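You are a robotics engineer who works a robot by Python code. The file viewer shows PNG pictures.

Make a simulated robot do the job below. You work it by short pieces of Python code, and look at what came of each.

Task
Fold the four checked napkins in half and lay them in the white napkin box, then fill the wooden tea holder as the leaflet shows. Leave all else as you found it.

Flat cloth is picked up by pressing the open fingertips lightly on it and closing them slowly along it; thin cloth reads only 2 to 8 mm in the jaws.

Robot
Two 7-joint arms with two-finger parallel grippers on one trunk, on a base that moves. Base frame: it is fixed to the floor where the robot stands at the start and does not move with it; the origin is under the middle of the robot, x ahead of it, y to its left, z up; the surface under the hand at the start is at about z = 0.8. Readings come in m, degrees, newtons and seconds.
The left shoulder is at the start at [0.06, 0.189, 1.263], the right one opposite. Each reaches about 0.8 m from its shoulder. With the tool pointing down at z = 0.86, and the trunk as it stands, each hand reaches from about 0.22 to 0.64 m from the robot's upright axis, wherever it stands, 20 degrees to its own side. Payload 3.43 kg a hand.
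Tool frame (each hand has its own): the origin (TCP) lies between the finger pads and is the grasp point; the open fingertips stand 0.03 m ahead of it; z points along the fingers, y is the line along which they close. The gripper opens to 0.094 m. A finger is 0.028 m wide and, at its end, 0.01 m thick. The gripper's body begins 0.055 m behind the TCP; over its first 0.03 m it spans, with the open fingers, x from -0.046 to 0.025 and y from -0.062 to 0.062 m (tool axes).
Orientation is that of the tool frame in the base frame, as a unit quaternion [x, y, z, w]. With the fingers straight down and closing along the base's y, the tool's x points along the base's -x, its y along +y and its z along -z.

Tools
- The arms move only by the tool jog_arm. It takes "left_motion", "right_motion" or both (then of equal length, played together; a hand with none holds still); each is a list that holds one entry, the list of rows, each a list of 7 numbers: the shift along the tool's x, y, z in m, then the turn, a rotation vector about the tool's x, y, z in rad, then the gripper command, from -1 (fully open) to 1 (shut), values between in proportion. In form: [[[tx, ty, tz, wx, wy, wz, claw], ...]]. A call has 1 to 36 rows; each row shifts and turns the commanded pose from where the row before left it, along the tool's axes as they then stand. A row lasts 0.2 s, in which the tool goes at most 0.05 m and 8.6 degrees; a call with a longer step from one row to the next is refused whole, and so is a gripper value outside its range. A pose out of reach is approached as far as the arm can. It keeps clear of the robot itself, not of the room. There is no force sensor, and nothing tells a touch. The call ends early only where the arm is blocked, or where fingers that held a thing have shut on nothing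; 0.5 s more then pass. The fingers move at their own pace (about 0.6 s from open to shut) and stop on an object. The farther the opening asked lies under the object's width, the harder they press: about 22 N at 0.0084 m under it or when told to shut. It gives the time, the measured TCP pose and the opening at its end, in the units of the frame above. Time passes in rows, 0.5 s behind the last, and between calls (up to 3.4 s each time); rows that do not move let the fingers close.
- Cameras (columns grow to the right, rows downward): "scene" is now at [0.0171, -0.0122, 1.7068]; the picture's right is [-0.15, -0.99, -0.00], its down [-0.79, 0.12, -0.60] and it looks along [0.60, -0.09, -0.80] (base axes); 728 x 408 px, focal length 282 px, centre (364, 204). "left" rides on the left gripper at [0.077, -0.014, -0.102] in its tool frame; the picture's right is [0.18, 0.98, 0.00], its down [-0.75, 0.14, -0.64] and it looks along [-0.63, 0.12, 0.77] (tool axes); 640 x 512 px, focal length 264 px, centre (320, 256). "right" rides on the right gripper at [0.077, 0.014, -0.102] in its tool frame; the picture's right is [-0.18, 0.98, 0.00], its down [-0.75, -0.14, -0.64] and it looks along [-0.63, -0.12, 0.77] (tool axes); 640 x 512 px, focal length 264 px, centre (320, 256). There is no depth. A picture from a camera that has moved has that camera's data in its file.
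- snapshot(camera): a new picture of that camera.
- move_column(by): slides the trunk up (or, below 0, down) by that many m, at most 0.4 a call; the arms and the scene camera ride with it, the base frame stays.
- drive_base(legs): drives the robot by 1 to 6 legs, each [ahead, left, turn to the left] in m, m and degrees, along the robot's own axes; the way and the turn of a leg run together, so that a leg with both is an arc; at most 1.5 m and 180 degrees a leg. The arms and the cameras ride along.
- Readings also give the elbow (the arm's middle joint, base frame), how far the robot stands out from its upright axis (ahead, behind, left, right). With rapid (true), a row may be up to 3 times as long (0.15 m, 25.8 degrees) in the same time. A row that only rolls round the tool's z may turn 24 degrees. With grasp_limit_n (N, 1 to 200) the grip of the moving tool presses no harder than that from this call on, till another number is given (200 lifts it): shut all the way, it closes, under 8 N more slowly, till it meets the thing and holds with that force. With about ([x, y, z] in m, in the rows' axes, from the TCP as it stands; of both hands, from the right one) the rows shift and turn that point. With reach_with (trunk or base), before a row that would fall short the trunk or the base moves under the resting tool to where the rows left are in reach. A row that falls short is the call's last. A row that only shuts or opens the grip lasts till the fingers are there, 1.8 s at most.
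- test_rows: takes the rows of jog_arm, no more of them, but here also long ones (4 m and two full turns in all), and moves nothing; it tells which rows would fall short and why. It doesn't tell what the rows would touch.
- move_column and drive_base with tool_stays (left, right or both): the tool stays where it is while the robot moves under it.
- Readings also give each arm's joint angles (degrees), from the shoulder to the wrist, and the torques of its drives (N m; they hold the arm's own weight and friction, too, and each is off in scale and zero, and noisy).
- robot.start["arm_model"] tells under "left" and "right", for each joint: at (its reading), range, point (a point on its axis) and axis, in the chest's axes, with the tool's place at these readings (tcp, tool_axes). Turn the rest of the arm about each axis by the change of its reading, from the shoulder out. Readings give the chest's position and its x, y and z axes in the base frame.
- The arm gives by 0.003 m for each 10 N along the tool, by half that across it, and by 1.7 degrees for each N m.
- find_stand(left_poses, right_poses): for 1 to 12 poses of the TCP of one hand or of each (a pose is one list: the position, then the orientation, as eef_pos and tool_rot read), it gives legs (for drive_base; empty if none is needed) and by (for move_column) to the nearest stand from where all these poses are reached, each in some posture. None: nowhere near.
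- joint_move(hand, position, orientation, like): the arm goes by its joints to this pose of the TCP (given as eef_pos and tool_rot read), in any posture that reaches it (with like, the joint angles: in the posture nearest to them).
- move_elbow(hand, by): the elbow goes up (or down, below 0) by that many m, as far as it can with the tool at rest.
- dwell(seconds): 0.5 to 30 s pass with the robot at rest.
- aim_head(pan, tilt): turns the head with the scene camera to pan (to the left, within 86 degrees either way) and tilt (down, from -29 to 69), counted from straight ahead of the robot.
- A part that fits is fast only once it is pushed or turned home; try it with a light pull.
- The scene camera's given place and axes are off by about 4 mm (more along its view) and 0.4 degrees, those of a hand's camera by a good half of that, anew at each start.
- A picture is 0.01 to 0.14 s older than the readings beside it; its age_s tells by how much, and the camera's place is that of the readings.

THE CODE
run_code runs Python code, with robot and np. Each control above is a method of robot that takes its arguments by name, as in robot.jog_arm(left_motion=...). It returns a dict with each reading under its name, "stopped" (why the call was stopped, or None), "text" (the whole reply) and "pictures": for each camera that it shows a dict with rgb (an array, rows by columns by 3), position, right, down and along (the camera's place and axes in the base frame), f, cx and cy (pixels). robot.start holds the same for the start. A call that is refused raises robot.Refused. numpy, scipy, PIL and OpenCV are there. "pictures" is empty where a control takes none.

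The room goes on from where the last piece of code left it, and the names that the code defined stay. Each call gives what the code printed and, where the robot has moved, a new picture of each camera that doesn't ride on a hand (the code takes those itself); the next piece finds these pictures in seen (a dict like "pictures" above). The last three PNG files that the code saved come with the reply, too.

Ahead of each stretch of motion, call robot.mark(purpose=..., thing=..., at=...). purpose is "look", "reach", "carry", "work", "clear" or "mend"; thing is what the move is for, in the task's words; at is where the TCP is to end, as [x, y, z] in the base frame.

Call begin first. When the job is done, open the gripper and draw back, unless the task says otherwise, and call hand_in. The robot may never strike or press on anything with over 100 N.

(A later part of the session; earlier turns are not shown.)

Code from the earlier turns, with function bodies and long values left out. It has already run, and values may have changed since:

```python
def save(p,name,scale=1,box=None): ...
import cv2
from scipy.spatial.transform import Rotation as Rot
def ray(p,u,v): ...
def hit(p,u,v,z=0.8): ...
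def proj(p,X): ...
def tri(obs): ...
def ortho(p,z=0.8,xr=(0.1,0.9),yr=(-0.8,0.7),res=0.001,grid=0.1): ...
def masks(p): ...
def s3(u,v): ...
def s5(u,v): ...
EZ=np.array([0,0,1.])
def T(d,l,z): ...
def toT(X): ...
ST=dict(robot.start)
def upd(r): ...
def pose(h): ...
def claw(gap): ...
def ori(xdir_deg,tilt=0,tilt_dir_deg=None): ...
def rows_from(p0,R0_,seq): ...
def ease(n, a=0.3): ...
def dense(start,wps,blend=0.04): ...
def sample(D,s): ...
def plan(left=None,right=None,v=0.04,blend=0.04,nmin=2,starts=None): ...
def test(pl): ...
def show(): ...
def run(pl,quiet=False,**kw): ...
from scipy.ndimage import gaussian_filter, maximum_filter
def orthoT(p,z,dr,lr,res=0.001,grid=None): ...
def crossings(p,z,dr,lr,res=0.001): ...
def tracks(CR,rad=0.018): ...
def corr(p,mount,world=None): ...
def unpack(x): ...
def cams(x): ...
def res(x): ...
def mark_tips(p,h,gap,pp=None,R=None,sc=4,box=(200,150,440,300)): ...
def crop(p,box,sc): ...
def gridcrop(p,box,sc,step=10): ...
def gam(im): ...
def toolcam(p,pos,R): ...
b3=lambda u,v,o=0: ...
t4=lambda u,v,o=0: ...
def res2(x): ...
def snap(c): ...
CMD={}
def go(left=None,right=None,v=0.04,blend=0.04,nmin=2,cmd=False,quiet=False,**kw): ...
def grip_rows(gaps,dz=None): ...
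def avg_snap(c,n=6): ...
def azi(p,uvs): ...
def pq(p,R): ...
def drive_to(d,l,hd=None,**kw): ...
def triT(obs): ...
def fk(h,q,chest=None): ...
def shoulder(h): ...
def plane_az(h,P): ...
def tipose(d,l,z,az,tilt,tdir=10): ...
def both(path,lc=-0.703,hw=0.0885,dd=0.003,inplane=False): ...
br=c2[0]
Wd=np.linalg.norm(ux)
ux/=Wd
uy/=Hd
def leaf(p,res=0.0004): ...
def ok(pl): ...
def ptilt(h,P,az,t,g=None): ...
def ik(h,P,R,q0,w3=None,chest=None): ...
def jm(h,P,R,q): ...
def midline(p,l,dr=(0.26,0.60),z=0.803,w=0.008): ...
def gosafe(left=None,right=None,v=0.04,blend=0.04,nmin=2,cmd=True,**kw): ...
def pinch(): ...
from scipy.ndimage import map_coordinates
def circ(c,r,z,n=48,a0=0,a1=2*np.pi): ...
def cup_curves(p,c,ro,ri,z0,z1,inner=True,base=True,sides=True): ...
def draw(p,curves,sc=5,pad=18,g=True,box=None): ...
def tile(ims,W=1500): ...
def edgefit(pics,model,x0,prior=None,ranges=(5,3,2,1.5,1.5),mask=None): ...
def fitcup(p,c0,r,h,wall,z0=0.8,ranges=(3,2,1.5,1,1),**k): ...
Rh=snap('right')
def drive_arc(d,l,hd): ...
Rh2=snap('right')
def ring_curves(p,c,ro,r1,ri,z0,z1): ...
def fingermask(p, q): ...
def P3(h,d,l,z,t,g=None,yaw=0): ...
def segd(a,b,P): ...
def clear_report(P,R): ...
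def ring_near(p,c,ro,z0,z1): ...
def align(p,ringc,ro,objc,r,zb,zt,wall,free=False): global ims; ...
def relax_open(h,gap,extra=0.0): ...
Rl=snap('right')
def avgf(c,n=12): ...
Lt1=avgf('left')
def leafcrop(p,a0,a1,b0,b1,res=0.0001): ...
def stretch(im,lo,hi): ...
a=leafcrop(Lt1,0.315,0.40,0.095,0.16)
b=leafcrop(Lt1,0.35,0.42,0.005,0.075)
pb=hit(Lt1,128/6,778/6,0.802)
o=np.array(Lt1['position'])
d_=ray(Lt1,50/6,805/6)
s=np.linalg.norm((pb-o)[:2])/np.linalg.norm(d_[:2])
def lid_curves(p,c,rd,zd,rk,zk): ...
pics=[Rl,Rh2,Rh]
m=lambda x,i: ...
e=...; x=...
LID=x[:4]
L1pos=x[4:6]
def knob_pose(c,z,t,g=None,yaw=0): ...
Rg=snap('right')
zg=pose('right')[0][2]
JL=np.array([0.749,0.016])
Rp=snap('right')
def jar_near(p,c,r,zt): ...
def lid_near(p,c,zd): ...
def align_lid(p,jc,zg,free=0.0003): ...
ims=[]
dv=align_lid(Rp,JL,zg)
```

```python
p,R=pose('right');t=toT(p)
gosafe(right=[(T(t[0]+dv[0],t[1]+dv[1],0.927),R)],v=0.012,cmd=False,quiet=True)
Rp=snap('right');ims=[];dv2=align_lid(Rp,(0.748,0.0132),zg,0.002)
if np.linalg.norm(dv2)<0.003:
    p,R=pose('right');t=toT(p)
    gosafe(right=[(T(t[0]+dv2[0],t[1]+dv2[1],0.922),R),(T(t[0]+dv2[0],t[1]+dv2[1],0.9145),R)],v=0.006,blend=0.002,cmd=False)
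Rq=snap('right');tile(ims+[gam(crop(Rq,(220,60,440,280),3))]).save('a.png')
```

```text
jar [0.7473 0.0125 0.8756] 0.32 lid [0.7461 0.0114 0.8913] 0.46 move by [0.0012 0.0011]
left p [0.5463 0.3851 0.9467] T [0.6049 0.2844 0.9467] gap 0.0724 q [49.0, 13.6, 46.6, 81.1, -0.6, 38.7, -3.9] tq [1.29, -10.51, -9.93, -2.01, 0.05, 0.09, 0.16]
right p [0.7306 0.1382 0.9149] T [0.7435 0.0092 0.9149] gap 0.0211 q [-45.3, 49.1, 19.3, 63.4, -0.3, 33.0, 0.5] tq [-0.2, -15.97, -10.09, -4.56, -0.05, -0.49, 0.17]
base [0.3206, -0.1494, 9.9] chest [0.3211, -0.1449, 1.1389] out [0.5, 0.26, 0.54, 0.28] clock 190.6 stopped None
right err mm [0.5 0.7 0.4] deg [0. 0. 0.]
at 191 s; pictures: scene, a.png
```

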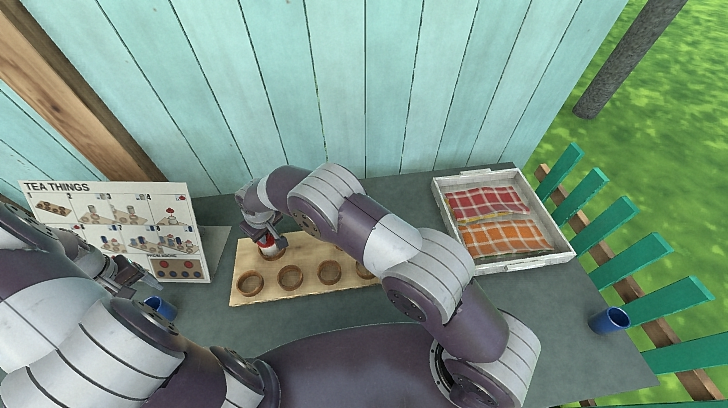

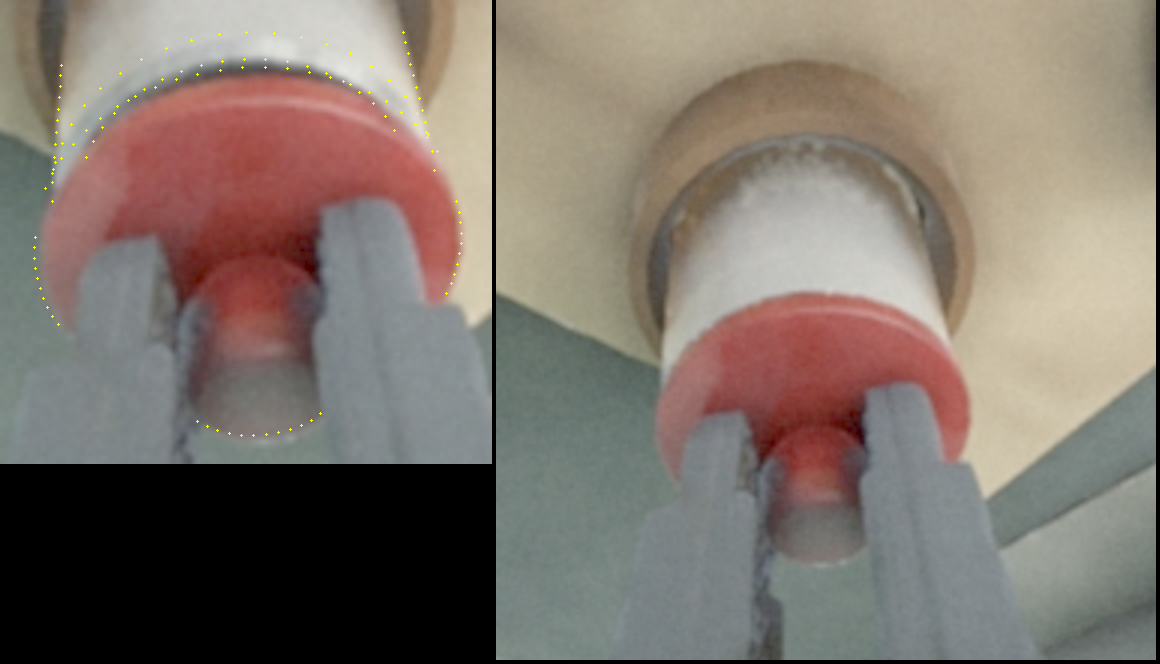

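```python
c,R=CMD['right']
gosafe(right=[(c+T(-0.0008,-0.0007,-0.0035),R)],v=0.005)
Rq=snap('right');tile([gam(crop(Rq,(220,60,440,280),4))]).save('a.png')
```

```text
left p [0.5462 0.3851 0.9467] T [0.6048 0.2844 0.9467] gap 0.0724 q [49.0, 13.6, 46.6, 81.1, -0.6, 38.7, -3.9] tq [1.47, -10.33, -9.45, -2.43, 0.08, 0.12, 0.17]
right p [0.7305 0.1374 0.9129] T [0.7433 0.0085 0.9129] gap 0.0211 q [-45.3, 49.1, 19.6, 63.6, -0.1, 32.5, 0.3] tq [0.38, -14.32, -9.14, -3.85, -0.01, -0.34, 0.0]
base [0.3206, -0.1494, 9.9] chest [0.3209, -0.1449, 1.139] out [0.5, 0.26, 0.54, 0.28] clock 191.1 stopped None
right err mm [1.1 0.7 1.9] deg [0.25 0.   0.02]
at 191 s; pictures: scene, a.png
```

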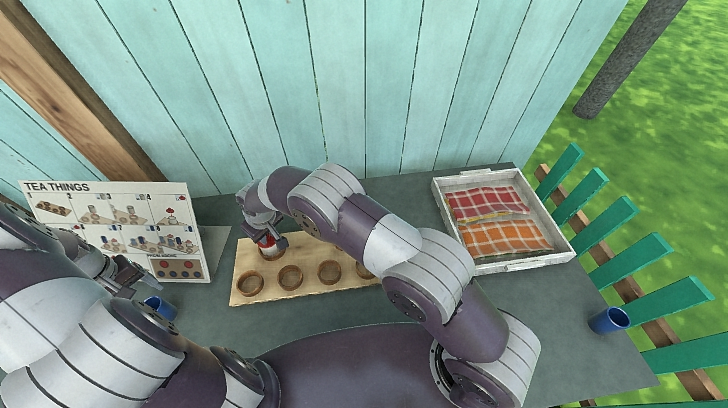

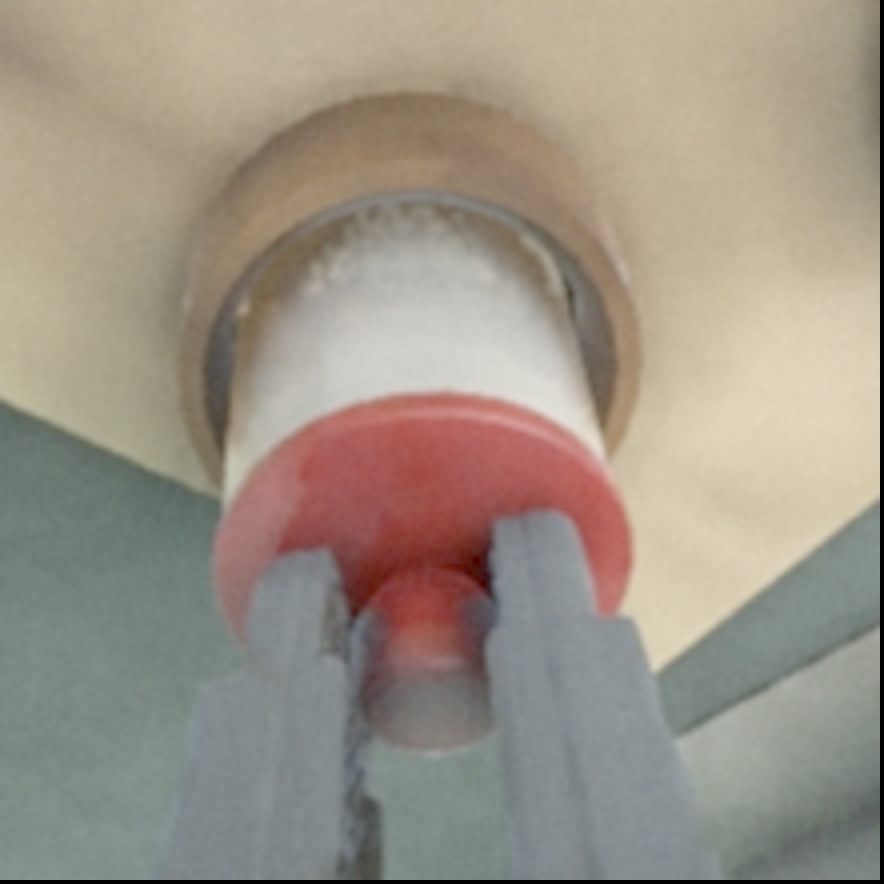

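```python
robot.mark(purpose='clear',thing='red lid',at=list(map(float,T(0.743,0.009,0.955))))
relax_open('right',0.042)
Rq2=snap('right')
Sx=snap('scene')
p,R=pose('right');t=toT(p)
robot.mark(purpose='reach',thing='red lid',at=list(map(float,T(0.942,-0.264,0.847))))
L2pos=np.array([0.947,-0.263])
gosafe(right=[(T(t[0],t[1],0.955),R,None),knob_pose((0.80,-0.10),0.965,16),knob_pose((0.93,-0.255),0.95,18,yaw=6),knob_pose(L2pos,0.89,18,yaw=8)],v=0.04,blend=0.025)
Rl=snap('right');Sx=avg_snap('scene',3)
m=lambda x,i:lid_curves(Rl,x,*LID)
c0=L2pos
x,e=edgefit([Rl],m,c0,ranges=(10,6,4,2,1.5,1));print(x,e);L2pos=x
tile([draw(Rl,m(x,0),sc=4,pad=8),Rl['rgb'],gam(crop(Rq2,(220,60,440,280),2)),crop(Sx,(235,215,305,275),8)]).save('a.png')
```

```text
left p [0.5462 0.3851 0.9467] T [0.6048 0.2844 0.9467] gap 0.0724 q [49.2, 13.6, 46.6, 81.0, -0.5, 38.7, -4.1] tq [1.06, -10.25, -9.46, -2.31, 0.05, 0.18, 0.17]
right p [ 0.9729 -0.0982  0.8888] T [ 0.9411 -0.2657  0.8888] gap 0.0422 q [-10.8, 62.0, 14.3, 50.0, 5.1, 36.3, -12.6] tq [-0.24, -16.86, -10.57, -4.7, 0.05, -0.54, 0.09]
base [0.3206, -0.1494, 9.9] chest [0.3215, -0.1457, 1.1389] out [0.68, 0.26, 0.54, 0.26] clock 195.1 stopped None
right err mm [ 0.5 -0.3 -1.2] deg [0.12 0.41 0.14]
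[ 0.9448 -0.2586] 0.1753162200021453
at 195 s; pictures: scene, a.png
```

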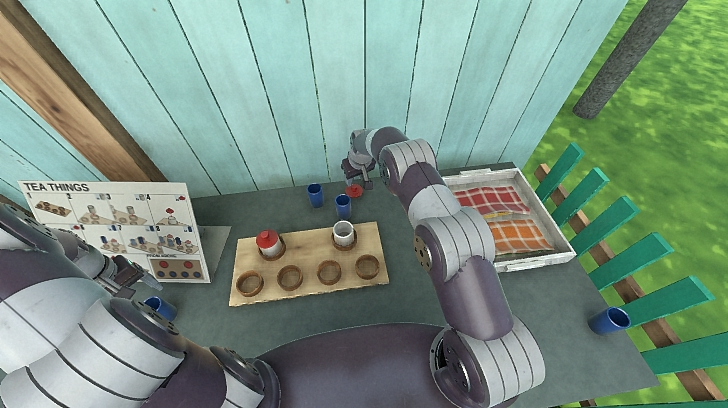

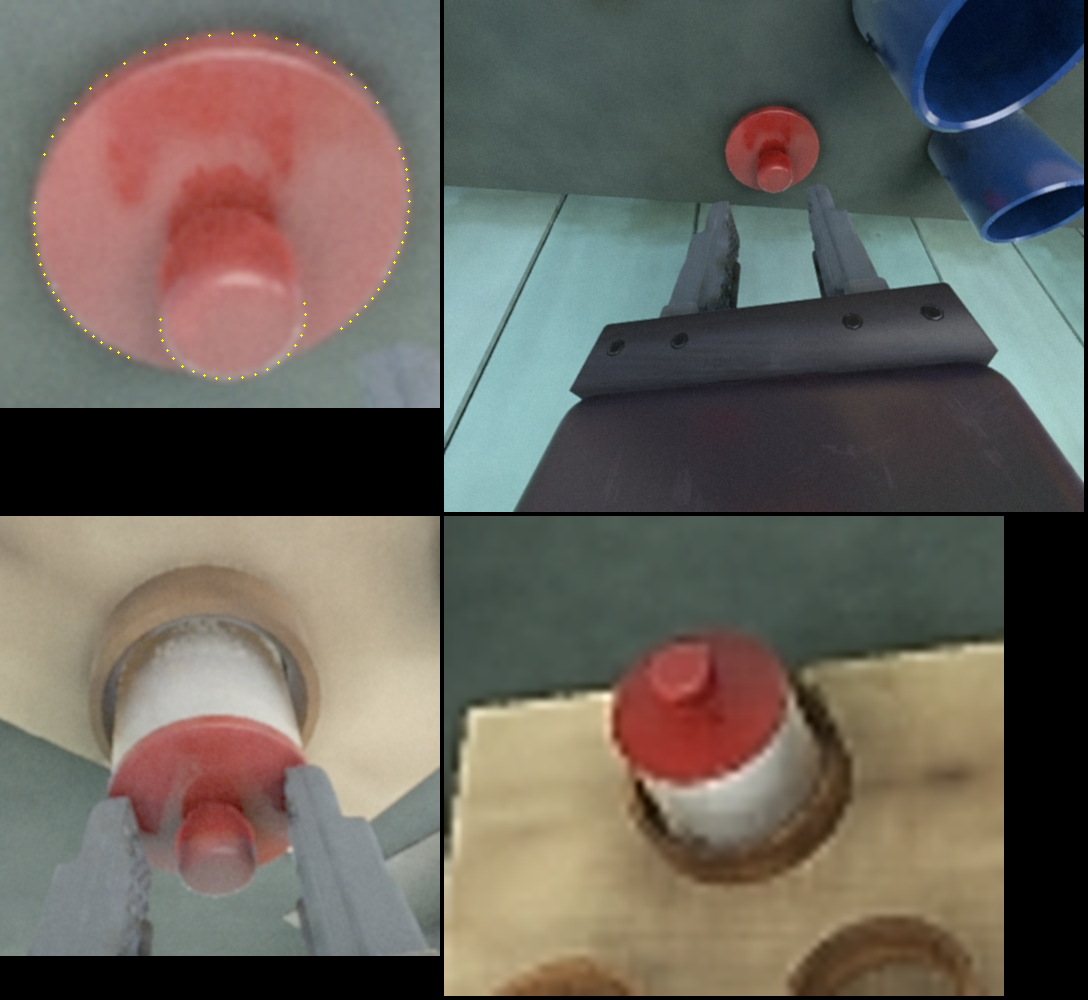

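```python
ims=[]
T3=fitcup(Rl,(0.851,-0.217),0.0238,0.8825,0.003,z0=0.802,ranges=(14,8,5,3,2,1.5));T2r=fitcup(Rl,(0.916,-0.128),0.0238,0.8825,0.003,z0=0.802,ranges=(10,6,4,2,1.5));print(T3,T2r)
tile(ims).save('a.png')
def cup_clear(P,R,c,r=0.024,top=0.8825,hand='right',gap=0.042):
    pts=[[x,y,z] for x in(-0.025,0,0.025) for y in np.linspace(-0.052,0.052,9) for z in(-0.055,-0.08,-0.11)]
    pts+=[[x,s*(gap/2+0.02),z] for x in(-.014,.014) for s in(-1,1) for z in(0.015,-0.02,-0.05)]
    cy=0.014 if hand=='right' else -0.014
    pts+=[[0.077+x,cy+y,-0.102+z] for x in(-.02,.02) for y in(-.02,.02) for z in(-.02,.015)]
    Q=toT(P+R.apply(pts));dr=np.maximum(0,np.hypot(Q[:,0]-c[0],Q[:,1]-c[1])-r);dz=np.maximum(0,Q[:,2]-top);d=np.hypot(dr,dz);i=d.argmin();return round(d[i],4),pts[i]
for t_,y_ in((18,8),(15,8),(15,16),(13,12),(18,20)):
    P,R,_=knob_pose(L2pos,0.847,t_,yaw=y_);print(t_,y_,cup_clear(P,R,T3),ik('right',P,R,ST['right_joint angles'])[0].round(0),ok(plan(right=[(P,R)])))
```

```text
[ 0.8534 -0.2183] [ 0.9125 -0.1353]
18 8 (np.float64(0.0108), [0.025, np.float64(0.052), -0.055]) [-11.  68.  14.  47.   5.  33. -13.] True
15 8 (np.float64(0.0142), [0.025, np.float64(0.052), -0.055]) [-11.  70.  14.  41.   4.  40. -11.] True
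15 16 (np.float64(0.0137), [0.025, np.float64(0.052), -0.055]) [-11.  71.  14.  40.   7.  41. -22.] True
13 12 (np.float64(0.0157), [0.025, np.float64(0.052), -0.055]) [-11.  73.  14.  35.   4.  45. -16.] True
18 20 (np.float64(0.012), [0.025, np.float64(0.052), -0.055]) [-10.  69.  14.  45.  12.  36. -31.] True
at 195 s; pictures: scene, a.png
```

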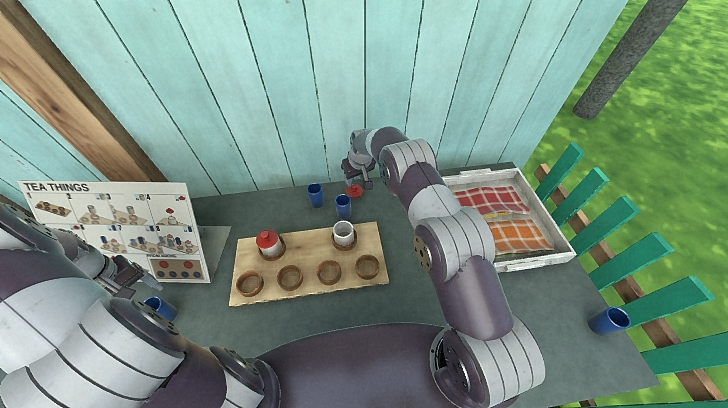

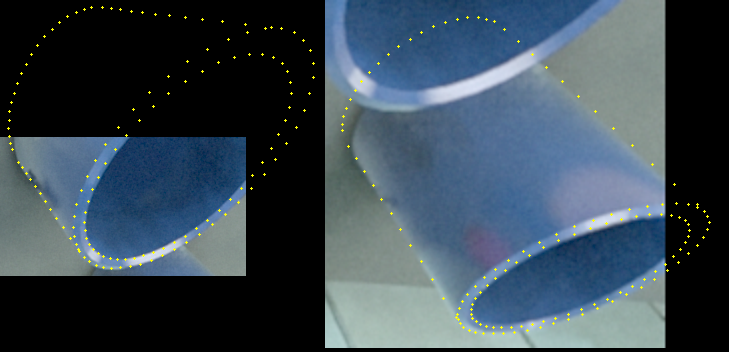

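```python
Lt1=snap('left');ims=[]
UR,UT,UB=0.0238,0.8825,0.803
T1=fitcup(Lt1,(0.603,0.284),UR,UT,0.003,z0=UB,ranges=(8,5,3,2,1.5,1));print(T1)
tile(ims).save('t1.png')
assert np.linalg.norm(T1-np.array([0.603,0.284]))<0.008
robot.mark(purpose='reach',thing='red lid and first blue tumbler',at=list(map(float,T(0.939,-0.26,0.847))))
gosafe(right=[knob_pose(L2pos,0.872,15,yaw=8),knob_pose(L2pos,0.847,15,yaw=8)],left=[(T(*T1,0.915),ori(235)),(T(*T1,0.878),ori(235))],v=0.018,blend=0.004,cmd=False)
Rg0=snap('right');Lg0=snap('left')
ims=[];x,e=edgefit([Rg0],lambda x,i:lid_near(Rg0,x,LID[1]),L2pos,ranges=(6,4,2,1.5,1));print('lid',x,e)
x1=fitcup(Lg0,T1,UR,UT,0.003,z0=UB,ranges=(5,3,2,1.5,1));print('tumbler',x1)
tile([gam(crop(Rg0,(200,50,460,320),2)),gam(crop(Lg0,(200,50,460,320),2))]+ims).save('a.png')
```

```text
[0.6017 0.2853]
left p [0.5437 0.3854 0.8774] T [0.6024 0.2851 0.8774] gap 0.0724 q [49.8, 22.2, 50.3, 77.6, 0.5, 29.7, -5.1] tq [1.34, -12.2, -9.0, -1.15, 0.09, -0.01, 0.15]
right p [ 0.9705 -0.0932  0.8471] T [ 0.9396 -0.2603  0.8471] gap 0.0422 q [-11.6, 69.9, 12.4, 44.6, 3.4, 37.8, -10.7] tq [0.54, -16.89, -10.33, -4.09, 0.06, -0.55, 0.04]
base [0.3206, -0.1494, 9.9] chest [0.3217, -0.1455, 1.1389] out [0.68, 0.26, 0.54, 0.26] clock 196.4 stopped None
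left err mm [ 0.7 -0.1 -0.6] deg [ 0.   -0.26  0.18]
right err mm [0.  0.3 0.1] deg [ 0.02 -0.33 -0.34]
lid [ 0.9449 -0.2588] 0.18811555937740443
tumbler [0.6002 0.2847]
at 196 s; pictures: scene, t1.png, a.png
```

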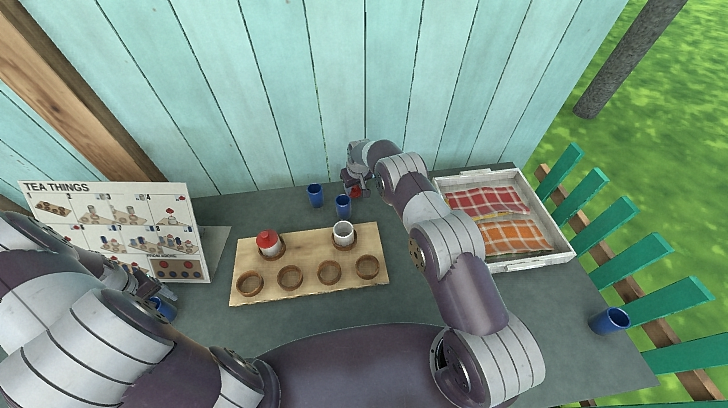

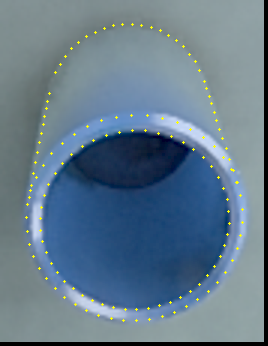

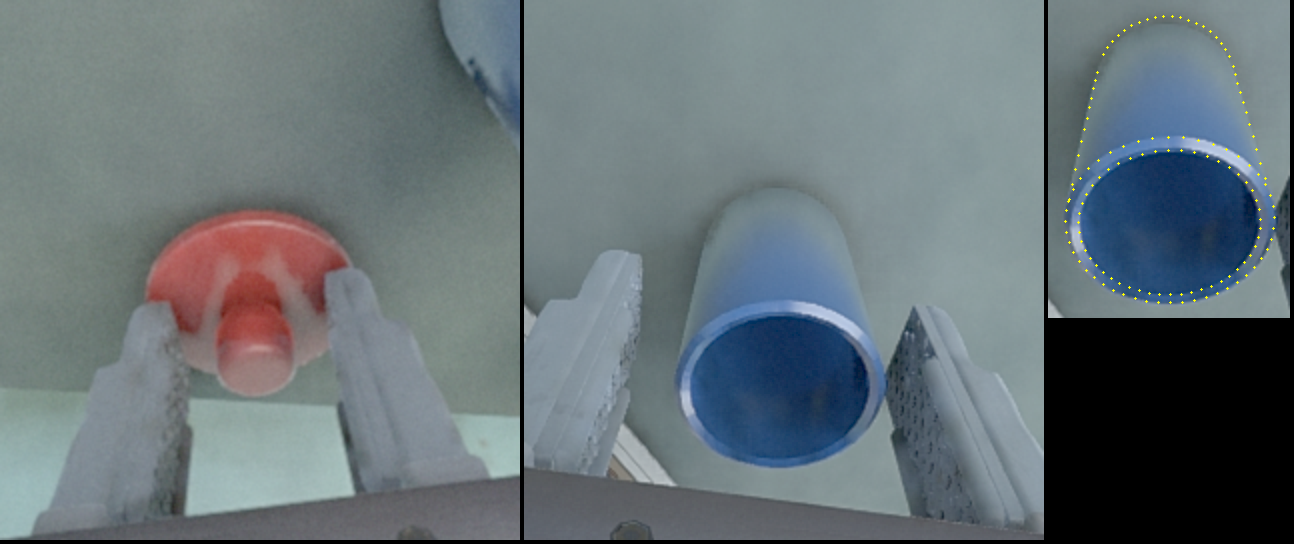

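```python
run({'left':grip_rows([None]),'right':grip_rows([None])},grasp_limit_n=12)
zg=pose('right')[0][2];zgl=pose('left')[0][2]
assert 0.016<ST['right_finger_gap']<0.026 and 0.042<ST['left_finger_gap']<0.052
robot.mark(purpose='carry',thing='red lid onto the right jar, blue tumbler to the first front ring',at=list(map(float,T(0.744,-0.208,0.913))))
JRt=np.array([0.749,-0.2055])
gosafe(right=[knob_pose(L2pos,0.88,15,yaw=8),knob_pose((0.935,-0.258),0.95,15,yaw=8),knob_pose((0.79,-0.215),0.955,15,yaw=2),knob_pose(JRt,0.936,15)],
       left=[(T(*T1,0.915),ori(235)),(T(0.61,0.20,0.94),ori(225)),(T(0.645,0.085,0.942),ori(205)),(T(0.652,0.067,0.928),ori(203))],v=0.035,blend=0.02)
Rp=snap('right');Lp=snap('left')
ims=[];align_lid(Rp,JRt,zg,0.003);dv=align_lid(Rp,JRt,zg)
def ring_near(p,c,ro,z0,z1):
    C=T(c[0],c[1],0);v=np.array(p['position'])-C;a=np.arctan2(v[1],v[0]);D=np.hypot(v[0],v[1]);b=np.arccos(min(1,ro/max(D,ro*1.3)))
    return [circ(c,ro,z0,24,a-b*.85,a+b*.92),circ(c,ro,z1,8,a+b+.15,a+b+.75),circ(c,ro,z1,8,a-b-.68,a-b-.08),circ(c,ro-0.0068,z1-0.0045,16,a-.8,a+.9)]
dz=pose('left')[0][2]-zgl
dl=align(Lp,(0.652,0.067),0.0337,(0.651,0.067),UR,UB+dz+0.002,UT+dz,0.003,True)
tile(ims).save('a.png')
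```

```text
left p [0.5428 0.3854 0.8779] T [0.6015 0.2853 0.8779] gap 0.05 q [50.1, 22.2, 50.2, 77.6, 1.3, 29.8, -6.1] tq [1.23, -11.62, -9.19, -1.17, 0.22, 0.17, 0.15]
right p [ 0.9709 -0.0926  0.8475] T [ 0.9401 -0.2598  0.8475] gap 0.0211 q [-11.7, 70.5, 11.8, 43.9, 3.1, 38.8, -10.3] tq [0.06, -16.47, -10.95, -5.46, -0.08, -0.48, 0.16]
base [0.3206, -0.1494, 9.9] chest [0.3215, -0.1456, 1.1389] out [0.68, 0.26, 0.54, 0.26] clock 197.8 stopped None
left p [0.6309 0.1793 0.9291] T [0.6525 0.067  0.9291] gap 0.0496 q [14.8, 0.9, 54.8, 96.2, 0.7, 27.9, -2.1] tq [1.86, -9.02, -9.03, -1.59, 0.19, 0.04, 0.12]
right p [ 0.768  -0.0748  0.9353] T [ 0.7433 -0.207   0.9353] gap 0.0211 q [-25.0, 22.6, 32.0, 94.4, -1.4, 16.0, 2.1] tq [-0.2, -10.81, -9.71, -3.85, 0.13, -0.37, 0.06]
base [0.3206, -0.1494, 9.9] chest [0.3213, -0.1461, 1.1374] out [0.49, 0.26, 0.32, 0.28] clock 200.4 stopped None
left err mm [0.4 0.1 1.1] deg [-0.2  -0.16  0.32]
right err mm [-0.7  0.7 -0.7] deg [-0.14 -0.07 -0.35]
jar [ 0.7482 -0.2063  0.876 ] 0.31 lid [ 0.7478 -0.2051  0.9005] 0.33 move by [ 0.0004 -0.0012]
jar [ 0.7482 -0.2063  0.876 ] 0.31 lid [ 0.7481 -0.205   0.9001] 0.38 move by [ 0.0001 -0.0013]
ring [0.6524 0.068  0.7896] 1.49 obj [0.6505 0.0665] 0.45 move by [0.0019 0.0016]
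at 200 s; pictures: scene, a.png
```

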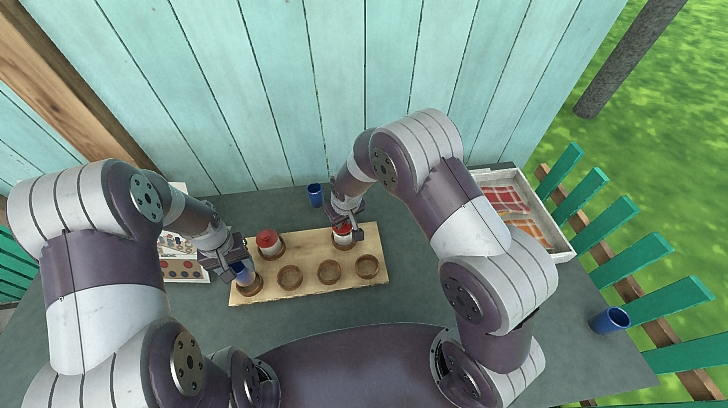

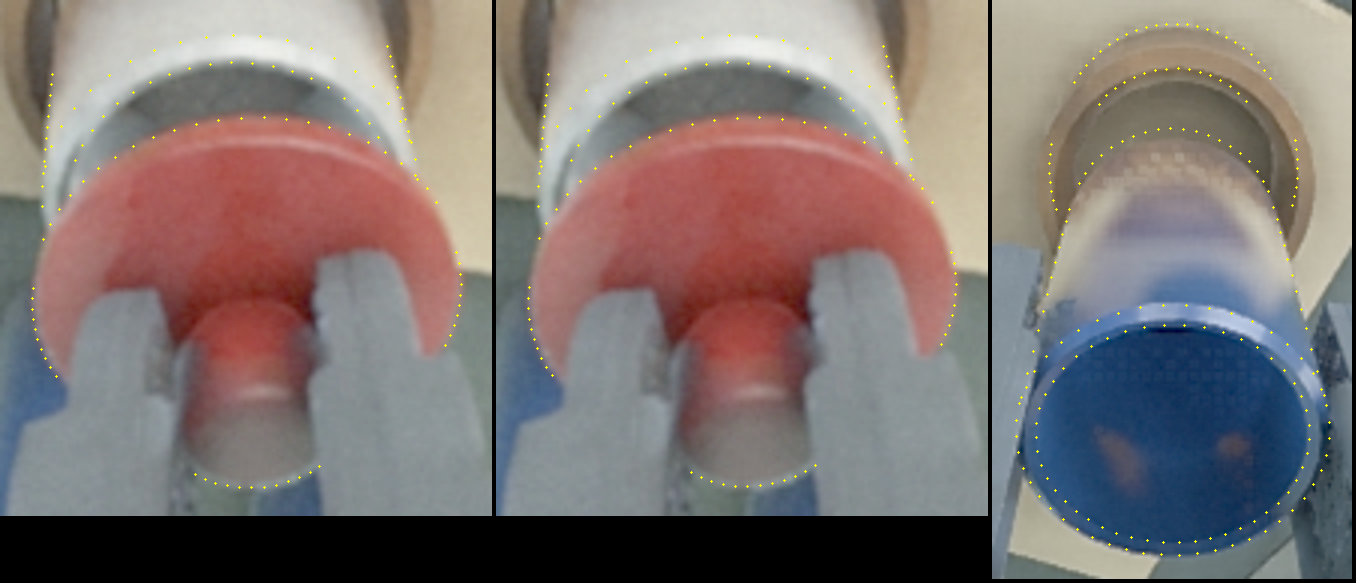

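```python
p,R=pose('right');t=toT(p)
gosafe(right=[(T(t[0]+0.0003,t[1]-0.0012,0.926),R),(T(t[0]+0.0003,t[1]-0.0012,0.9108),R)],v=0.008,blend=0.002,cmd=False)
Rq=snap('right')
def ring_top(p,c,ro,z1):
    C=T(c[0],c[1],0);v=np.array(p['position'])-C;a=np.arctan2(v[1],v[0])
    return [circ(c,ro,z1,10,a+1.15,a+1.95),circ(c,ro,z1,10,a-1.9,a-1.1),circ(c,ro-0.004,z1,24,a-1.4,a+1.5),circ(c,ro,z1-0.023,14,a-.7,a+.8)]
def align_t(p,h,ringc,zgrip,ro=0.0337,zr=0.8345):
    dz=pose(h)[0][2]-zgrip
    m=lambda x,i:ring_top(p,x,ro,zr);xr,e1=edgefit([p],m,ringc,ranges=(3,2,1.5,1))
    t=toT(pose(h)[0])
    m2=lambda x,i:cup_curves(p,x[:2],0.0243,0.0213,UB+dz+0.002,x[2]);xo,e2=edgefit([p],m2,[t[0],t[1],UT+dz],ranges=(5,3,2,1.5,1),prior=lambda x:np.array([(x[2]-UT-dz)/0.002]))
    ims.append(draw(p,m(xr,0)+m2(xo,0),sc=4,pad=8));print('ring',xr,round(e1,2),'obj',xo,round(e2,2),'tcp',t,'top was',xo[2]-dz,'move by',xr-xo[:2]);return xr-xo[:2]
Lp=snap('left');ims=[];dl=align_t(Lp,'left',(0.652,0.068),zgl)
tile(ims+[gam(crop(Rq,(220,60,440,280),3))]).save('a.png')
```

```text
left p [0.6304 0.1793 0.9291] T [0.652  0.0671 0.9291] gap 0.0496 q [14.8, 1.0, 54.8, 96.2, 0.7, 27.9, -2.1] tq [1.22, -8.26, -9.41, -2.02, 0.11, 0.21, 0.16]
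right p [ 0.7694 -0.0756  0.9134] T [ 0.7446 -0.2081  0.9134] gap 0.0211 q [-24.8, 25.6, 33.2, 93.0, -1.3, 13.2, 1.8] tq [0.57, -9.85, -6.71, -2.15, -0.08, -0.25, 0.05]
base [0.3206, -0.1494, 9.9] chest [0.3206, -0.1464, 1.1376] out [0.49, 0.26, 0.32, 0.28] clock 201.6 stopped None
right err mm [0.9 0.3 2.6] deg [0. 0. 0.]
ring [0.6517 0.069 ] 0.42 obj [0.6518 0.0673 0.9312] 0.5 tcp [0.652  0.0671 0.9291] top was 0.880013026699989 move by [-0.0001  0.0017]
at 202 s; pictures: scene, a.png
```

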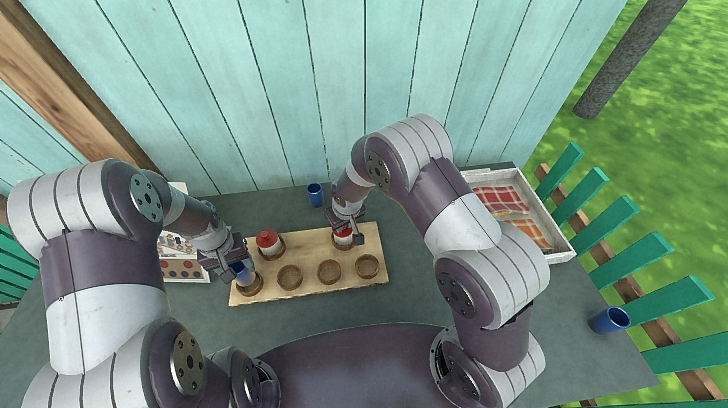

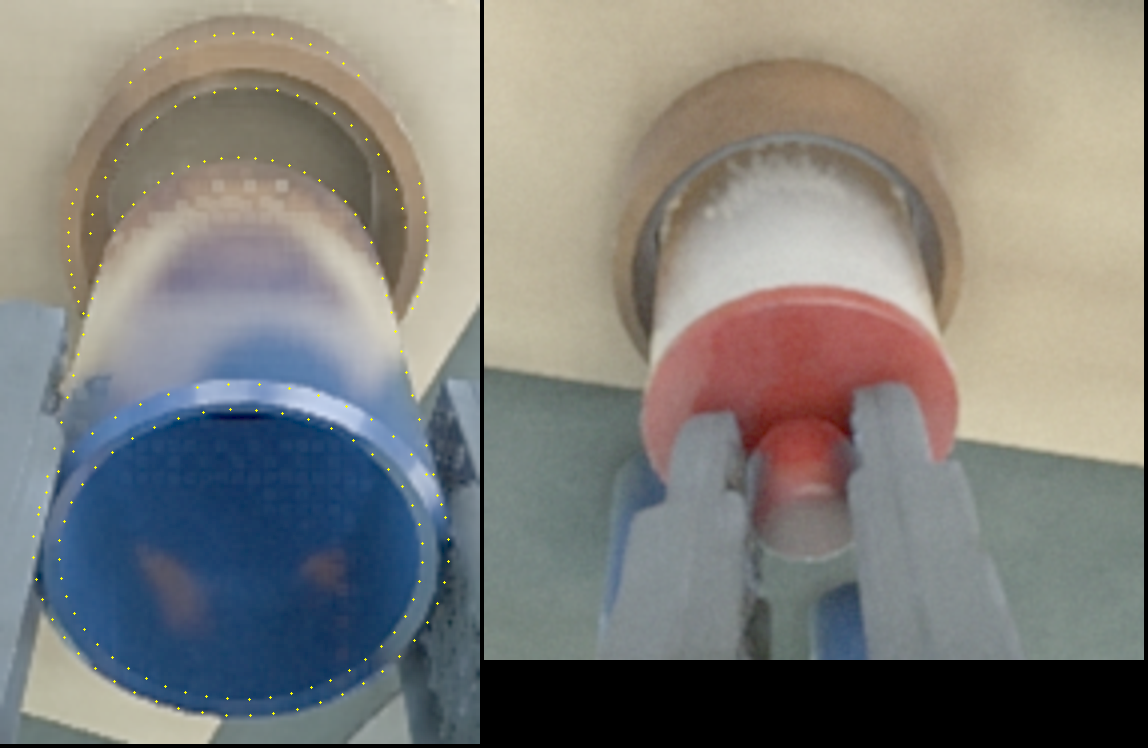

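```python
def ring_top(p,c,ro,z1):
    C=T(c[0],c[1],0);v=np.array(p['position'])-C;a=np.arctan2(v[1],v[0])
    return [circ(c,ro,z1,10,a+1.15,a+1.95),circ(c,ro,z1,10,a-1.9,a-1.1),circ(c,ro-0.004,z1,24,a-1.4,a+1.5),circ(c,ro,z1-0.023,14,a-.7,a+.8),circ(c,ro-0.0072,z1-0.006,20,a-1.1,a+1.2)]
def edge_score(p,curves):
    img=gaussian_filter(np.sqrt(p['rgb'].astype(float)),(0.6,0.6,0));tot=[]
    for c_ in curves:
        q=proj(p,c_);t=np.gradient(q,axis=0);t/=np.linalg.norm(t,axis=1,keepdims=True);N=np.stack([-t[:,1],t[:,0]],1)
        f=lambda P:np.stack([map_coordinates(img[...,k],[P[:,1]-.5,P[:,0]-.5],order=1) for k in range(3)],-1)
        tot.append(np.sqrt(np.linalg.norm(f(q+N*.7)-f(q-N*.7),axis=1)))
    return np.concatenate(tot).mean()
def align_t(p,h,ringc,zgrip,ro=0.034,zr=0.8345,tcp_off=(0,0)):
    dz=pose(h)[0][2]-zgrip
    m=lambda x,i:ring_top(p,x,ro,zr)
    cands=[edgefit([p],m,np.array(ringc)+[a,b],ranges=(2,1.5,1))[0] for a in(-.006,-.003,0,.003,.006) for b in(-.003,0,.003)]
    sc=[edge_score(p,m(c_,0)) for c_ in cands];xr=cands[int(np.argmax(sc))]
    t=toT(pose(h)[0])
    m2=lambda x,i:cup_curves(p,x[:2],0.0243,0.0213,UB+dz+0.002,x[2]);xo,e2=edgefit([p],m2,[t[0]+tcp_off[0],t[1]+tcp_off[1],UT+dz],ranges=(5,3,2,1.5,1),prior=lambda x:np.array([(x[2]-UT-dz)/0.0005]))
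    ims.append(draw(p,m(xr,0)+m2(xo,0),sc=4,pad=8));print('ring',xr,round(max(sc),2),'obj',xo,round(e2,2),'tcp',t,'top was',xo[2]-dz,'move by',xr-xo[:2]);return xr-xo[:2]
ims=[];dl=align_t(Lp,'left',(0.651,0.068),zgl)
tile(ims).save('a.png')
```

```text
ring [0.6495 0.0672] 1.18 obj [0.6518 0.0673 0.9313] 0.63 tcp [0.652  0.0671 0.9291] top was 0.8800968823829673 move by [-0.0023 -0.0001]
at 202 s; pictures: a.png
```

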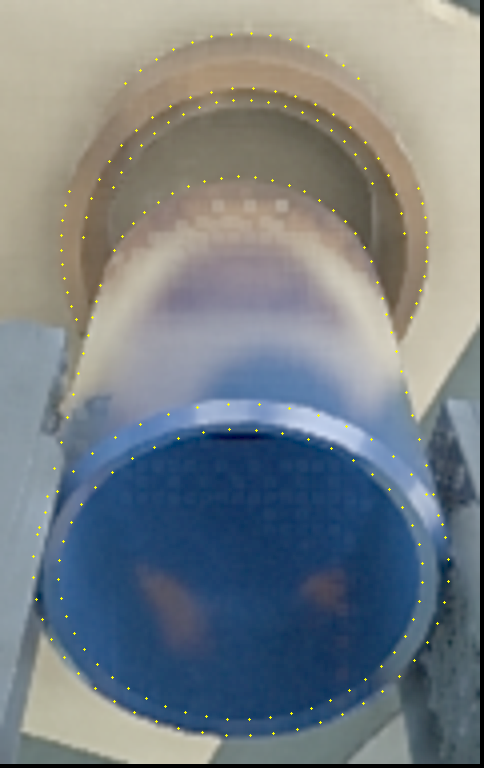

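```python
robot.mark(purpose='clear',thing='red lid',at=list(map(float,T(0.745,-0.208,0.955))))
relax_open('right',0.042)
p,R=pose('right');t=toT(p)
def cup_pose(h,c,z,t,g=None,yaw=0):
    a=np.radians(plane_az(h,T(c[0],c[1],0))+yaw-10);k=0.014*np.tan(np.radians(t))
    return P3(h,c[0]-k*np.cos(a),c[1]-k*np.sin(a),z,t,g,yaw)
robot.mark(purpose='reach',thing='blue tumbler',at=list(map(float,T(0.851,-0.219,0.878))))
gosafe(right=[(T(t[0],t[1],0.953),R,None),cup_pose('right',(0.84,-0.217),0.955,12,claw(0.07)),cup_pose('right',T3,0.935,12,claw(0.07))],v=0.03,blend=0.015,quiet=True)
robot.mark(purpose='carry',thing='blue tumbler to the first front ring',at=list(map(float,T(0.6497,0.067,0.889))))
p,R=pose('left');t=toT(p)
gosafe(left=[(T(t[0]+dl[0],t[1]+dl[1],0.918),R),(T(t[0]+dl[0],t[1]+dl[1],zgl+0.0095),R)],v=0.012,blend=0.003,cmd=False)
Lq=snap('left');Rt=snap('right');ims=[]
T3=fitcup(Rt,T3,0.0243,0.881,0.003,z0=UB,ranges=(8,5,3,2,1.5,1));print(T3)
tile(ims+[gam(crop(Lq,(220,80,440,310),2)),Rt['rgb']]).save('a.png')
```

```text
left p [0.6289 0.1795 0.8892] T [0.6505 0.0676 0.8892] gap 0.0496 q [15.0, 6.4, 58.1, 93.6, 1.1, 21.7, -2.9] tq [0.91, -7.21, -7.51, -0.61, 0.23, -0.21, 0.05]
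right p [ 0.876  -0.0681  0.9354] T [ 0.8509 -0.2192  0.9354] gap 0.07 q [-18.7, 42.2, 20.8, 70.3, 0.0, 34.3, -0.3] tq [0.27, -13.85, -10.21, -4.53, -0.05, -0.37, 0.05]
base [0.3206, -0.1494, 9.9] chest [0.3211, -0.1464, 1.1374] out [0.6, 0.26, 0.32, 0.27] clock 205.8 stopped None
left err mm [0.6 0.6 1.8] deg [ 0.   -0.   -0.36]
[ 0.8522 -0.2151]
at 206 s; pictures: scene, a.png
```

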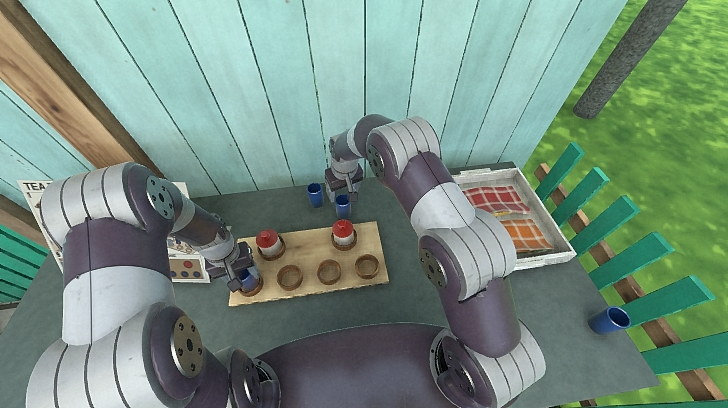

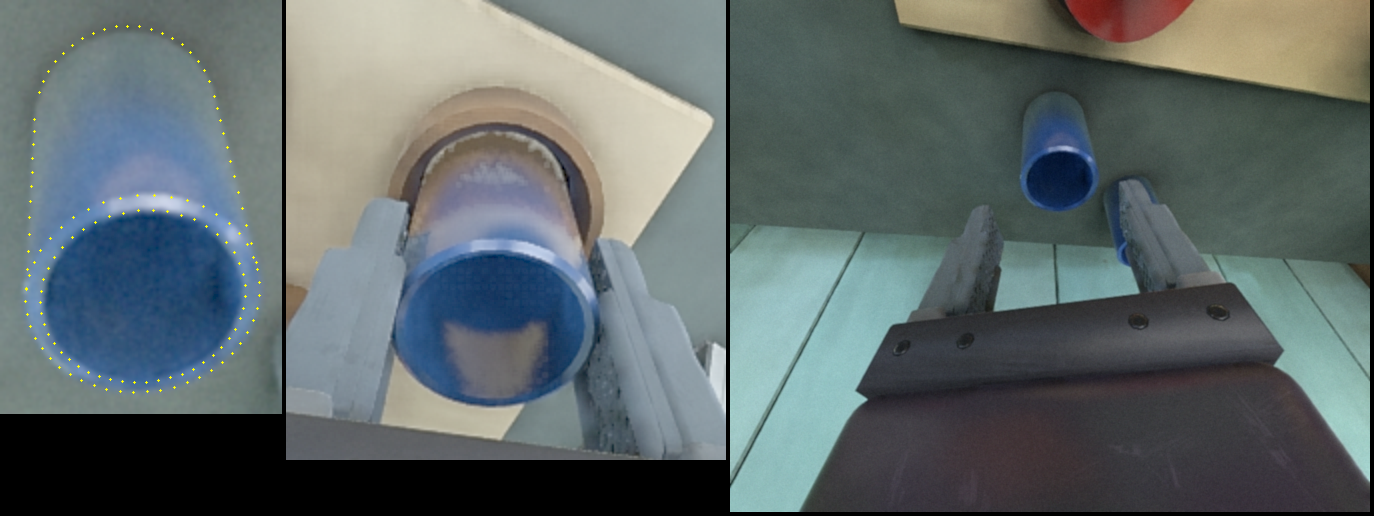

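```python
robot.mark(purpose='clear',thing='blue tumbler',at=list(map(float,T(0.645,0.125,0.955))))
relax_open('left',0.07)
p,R=pose('left');t=toT(p)
robot.mark(purpose='reach',thing='blue tumbler',at=list(map(float,T(0.849,-0.216,0.878))))
CMD['right']=pose('right')
gosafe(left=[(T(t[0],t[1],0.945),R),(T(0.645,0.125,0.958),R)],right=[cup_pose('right',T3,0.918,12),cup_pose('right',T3,0.878,12)],v=0.022,blend=0.008,quiet=True)
Rg0=snap('right');ims=[];x=fitcup(Rg0,T3,0.0243,0.881,0.003,z0=UB,ranges=(5,3,2,1.5,1));print(x,toT(pose('right')[0]))
assert np.linalg.norm(x-T3)<0.005
run({'right':grip_rows([None])},grasp_limit_n=12,quiet=True)
zgr=pose('right')[0][2];print(ST['right_finger_gap'],zgr);assert 0.044<ST['right_finger_gap']<0.053
robot.mark(purpose='carry',thing='blue tumbler to the second front ring',at=list(map(float,T(0.641,-0.045,0.889))))
R2c=np.array([0.643,-0.0425])
gosafe(right=[cup_pose('right',T3,0.93,12),cup_pose('right',(0.80,-0.115),0.945,12),cup_pose('right',(0.68,-0.06),0.942,12),cup_pose('right',R2c,0.928,12)],v=0.035,blend=0.02)
Rp=snap('right');ims=[];dr_=align_t(Rp,'right',R2c,zgr,tcp_off=(0.002,0.002))
tile(ims+[Rp['rgb']]).save('a.png')
```

```text
[ 0.8526 -0.2149] [ 0.8485 -0.2158  0.8787]
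0.0507 0.8798
left p [0.6141 0.2353 0.9574] T [0.6456 0.1251 0.9574] gap 0.0697 q [24.6, -0.1, 50.6, 96.0, -0.2, 32.7, -11.9] tq [1.33, -8.8, -8.99, -1.6, 0.16, 0.14, 0.09]
right p [0.6393 0.0687 0.929 ] T [ 0.6415 -0.0434  0.929 ] gap 0.0496 q [-49.7, 28.0, 29.7, 87.8, 0.5, 22.7, 0.0] tq [0.72, -12.6, -9.37, -3.63, 0.05, -0.53, 0.04]
base [0.3206, -0.1494, 9.9] chest [0.3206, -0.1453, 1.1374] out [0.4, 0.26, 0.38, 0.28] clock 213.0 stopped None
right err mm [0.2 1.5 1. ] deg [-0.04  0.36 -0.28]
ring [ 0.6433 -0.0429] 1.08 obj [ 0.6427 -0.0406  0.9304] 0.6 tcp [ 0.6415 -0.0434  0.929 ] top was 0.8811826472051213 move by [ 0.0006 -0.0023]
at 213 s; pictures: scene, a.png
```

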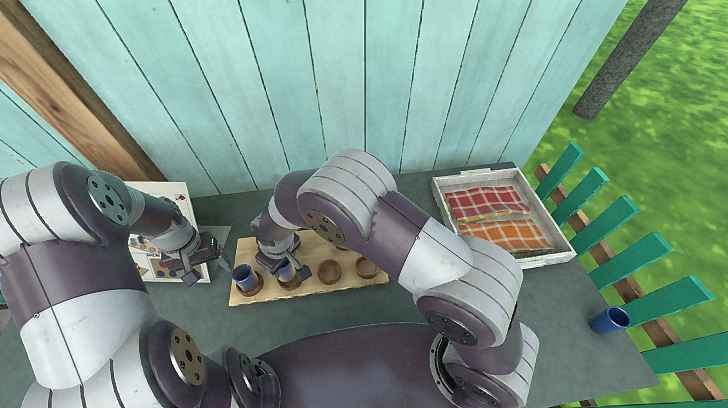

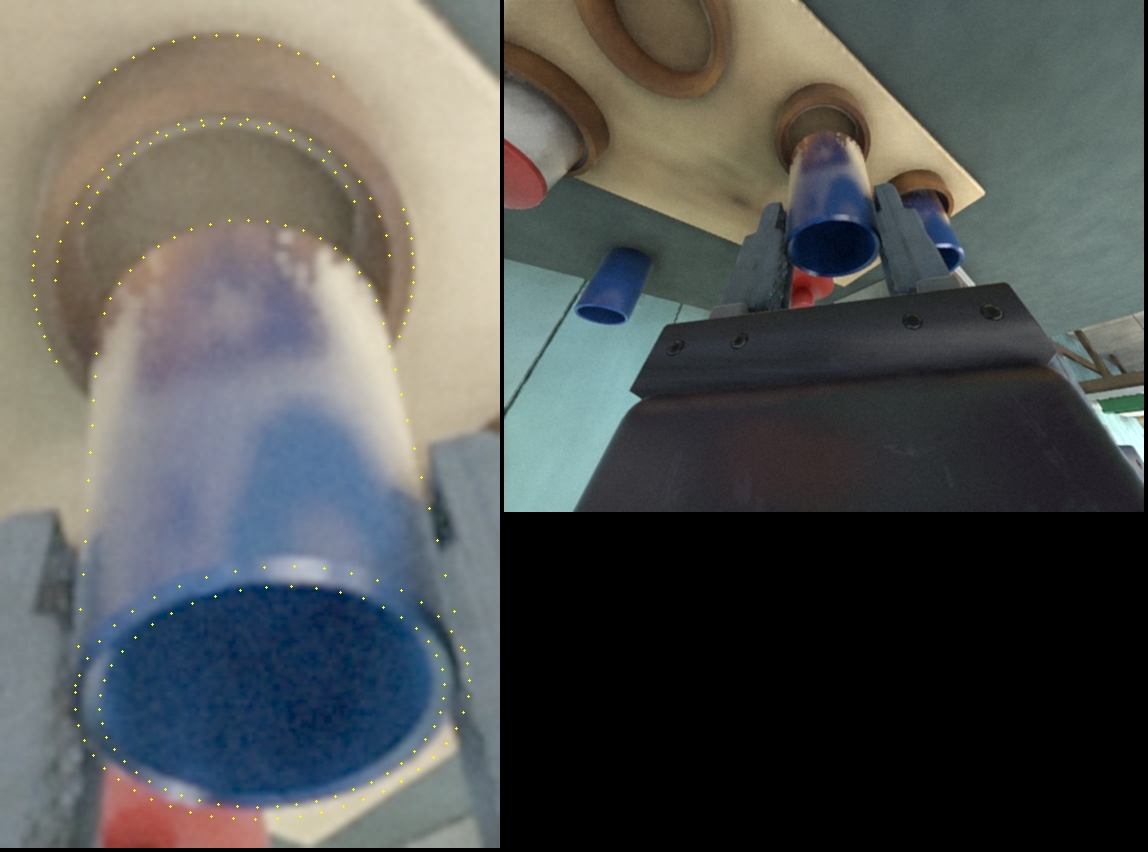

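```python
p,R=pose('right');t=toT(p)
gosafe(right=[(T(t[0]+dr_[0],t[1]+dr_[1],0.919),R),(T(t[0]+dr_[0],t[1]+dr_[1],zgr+0.008),R)],v=0.012,blend=0.003,cmd=False)
Rq=snap('right');print('rise over pick level',pose('right')[0][2]-zgr)
Sx=avg_snap('scene',3);ims=[]
T4=fitcup(Sx,(0.407,-0.836),0.0243,0.881,0.003,z0=UB,inner=False);T2=fitcup(Sx,(0.921,-0.13),0.0243,0.881,0.003,z0=UB,inner=False);print(T4,T2)
tile(ims+[gam(crop(Rq,(220,60,440,310),2))]).save('a.png')
```

```text
left p [0.6131 0.2349 0.9579] T [0.6446 0.1249 0.9579] gap 0.0697 q [24.7, 0.1, 50.7, 96.0, -0.2, 32.7, -12.0] tq [1.8, -7.6, -9.14, -2.04, 0.13, 0.08, 0.12]
right p [0.6397 0.066  0.8916] T [ 0.6414 -0.0461  0.8916] gap 0.0496 q [-49.5, 32.2, 31.9, 86.2, 0.4, 17.2, -0.1] tq [0.08, -8.63, -6.15, -1.84, 0.06, -0.01, 0.02]
base [0.3206, -0.1495, 9.9] chest [0.3196, -0.1467, 1.1377] out [0.4, 0.26, 0.38, 0.28] clock 214.4 stopped None
right err mm [-0.6 -0.6  3.8] deg [ 0.5  -0.39 -0.05]
rise over pick level 0.011799999999999922
[ 0.4067 -0.8384] [ 0.9098 -0.1288]
at 214 s; pictures: scene, a.png
```

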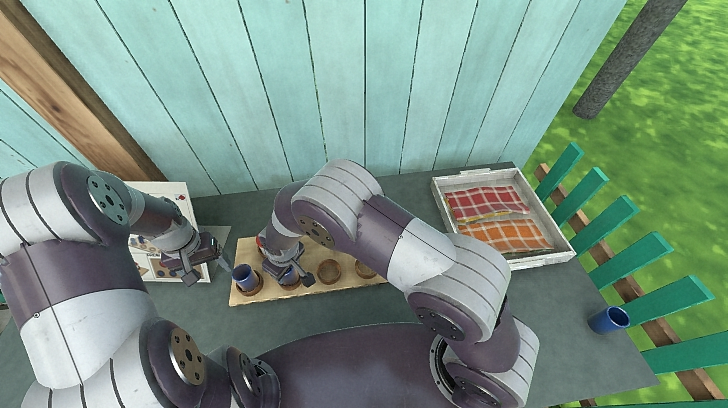

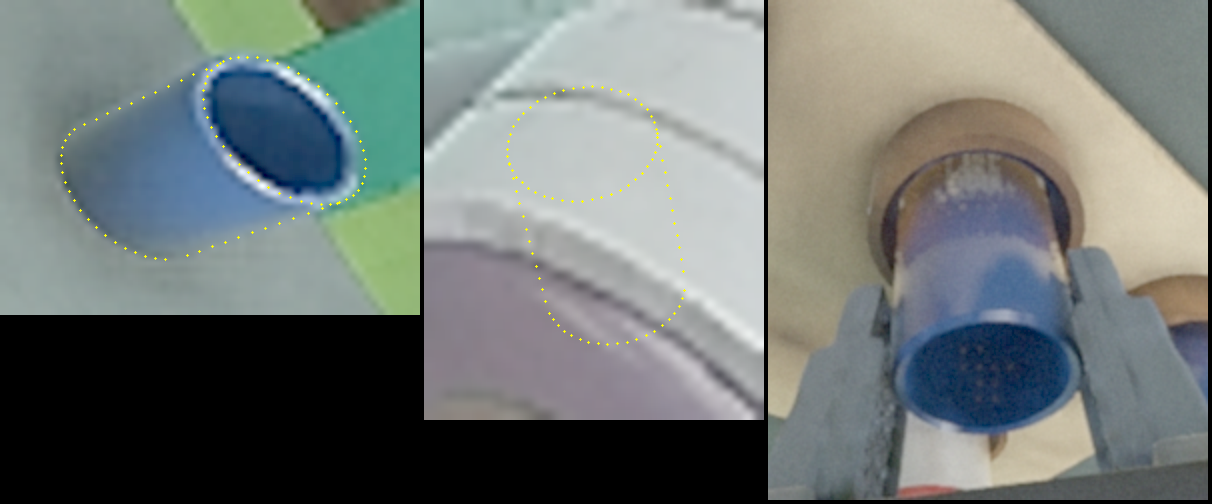

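```python
robot.mark(purpose='clear',thing='blue tumbler',at=list(map(float,T(0.64,-0.05,0.95))))
relax_open('right',0.07)
p,R=pose('right');t=toT(p);sh=toT(shoulder('right'))
def arc(a,r,z,tl): return P3('right',sh[0]+r*np.cos(np.radians(a)),sh[1]+r*np.sin(np.radians(a)),z,tl)
T4=np.array([0.407,-0.833]);T2=np.array([0.926,-0.131])
wr=[(T(t[0],t[1],0.95),R,None),arc(28,0.39,0.96,8),arc(0,0.36,0.96,4),arc(-30,0.36,0.96,0),arc(-60,0.40,0.955,0),cup_pose('right',T4,0.94,0)]
wl=[P3('left',0.68,0.10,0.968,2),P3('left',0.84,-0.06,0.968,12),cup_pose('left',(0.92,-0.127),0.955,15),cup_pose('left',T2,0.935,15)]
CMD['left']=pose('left')
pl=plan(left=wl,right=wr,v=0.048,blend=0.03,starts=CMD)
def trace(h,rows):
    p,R=CMD[h];o=[]
    for r in rows: p=p+R.apply(r[:3]);R=R*Rot.from_rotvec(r[3:6]);o.append(p)
    return np.array(o)
print(len(pl['left']),np.linalg.norm(trace('left',pl['left'])-trace('right',pl['right']),axis=1).round(3)[:10])
robot.mark(purpose='reach',thing='the last two blue tumblers',at=list(map(float,T(0.922,-0.13,0.878))))
gosafe(left=wl,right=wr,v=0.048,blend=0.03)
Lt=snap('left');Rt=snap('right');ims=[]
T2=fitcup(Lt,T2,0.0243,0.881,0.003,z0=UB,ranges=(8,5,3,2,1.5,1));T4=fitcup(Rt,T4,0.0243,0.881,0.003,z0=UB,ranges=(8,5,3,2,1.5,1));print(T2,T4)
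tile(ims+[Lt['rgb'],Rt['rgb']],W=1300).save('a.png')
```

```text
26 [0.181 0.174 0.166 0.171 0.194 0.223 0.253 0.286 0.321 0.356]
left p [0.9323 0.0333 0.9357] T [ 0.9239 -0.1291  0.9357] gap 0.0697 q [-11.3, 49.7, 26.2, 45.3, 0.2, 44.1, -0.4] tq [1.38, -16.36, -11.12, -3.51, 0.1, -0.16, 0.13]
right p [ 0.5467 -0.7498  0.9376] T [ 0.4082 -0.8333  0.9376] gap 0.0704 q [82.5, 33.8, 24.3, 80.6, 0.1, 41.3, -0.1] tq [-0.06, -12.35, -9.44, -4.08, 0.02, -0.09, 0.04]
base [0.3206, -0.1494, 9.9] chest [0.3215, -0.1486, 1.1375] out [0.66, 0.26, 0.27, 0.68] clock 221.4 stopped None
left err mm [1.4 1.4 0.7] deg [-0.01  0.3   0.25]
right err mm [ 1.2 -0.1 -2.4] deg [0. 0. 0.]
[ 0.9205 -0.1312] [ 0.4075 -0.8276]
at 221 s; pictures: scene, a.png
```

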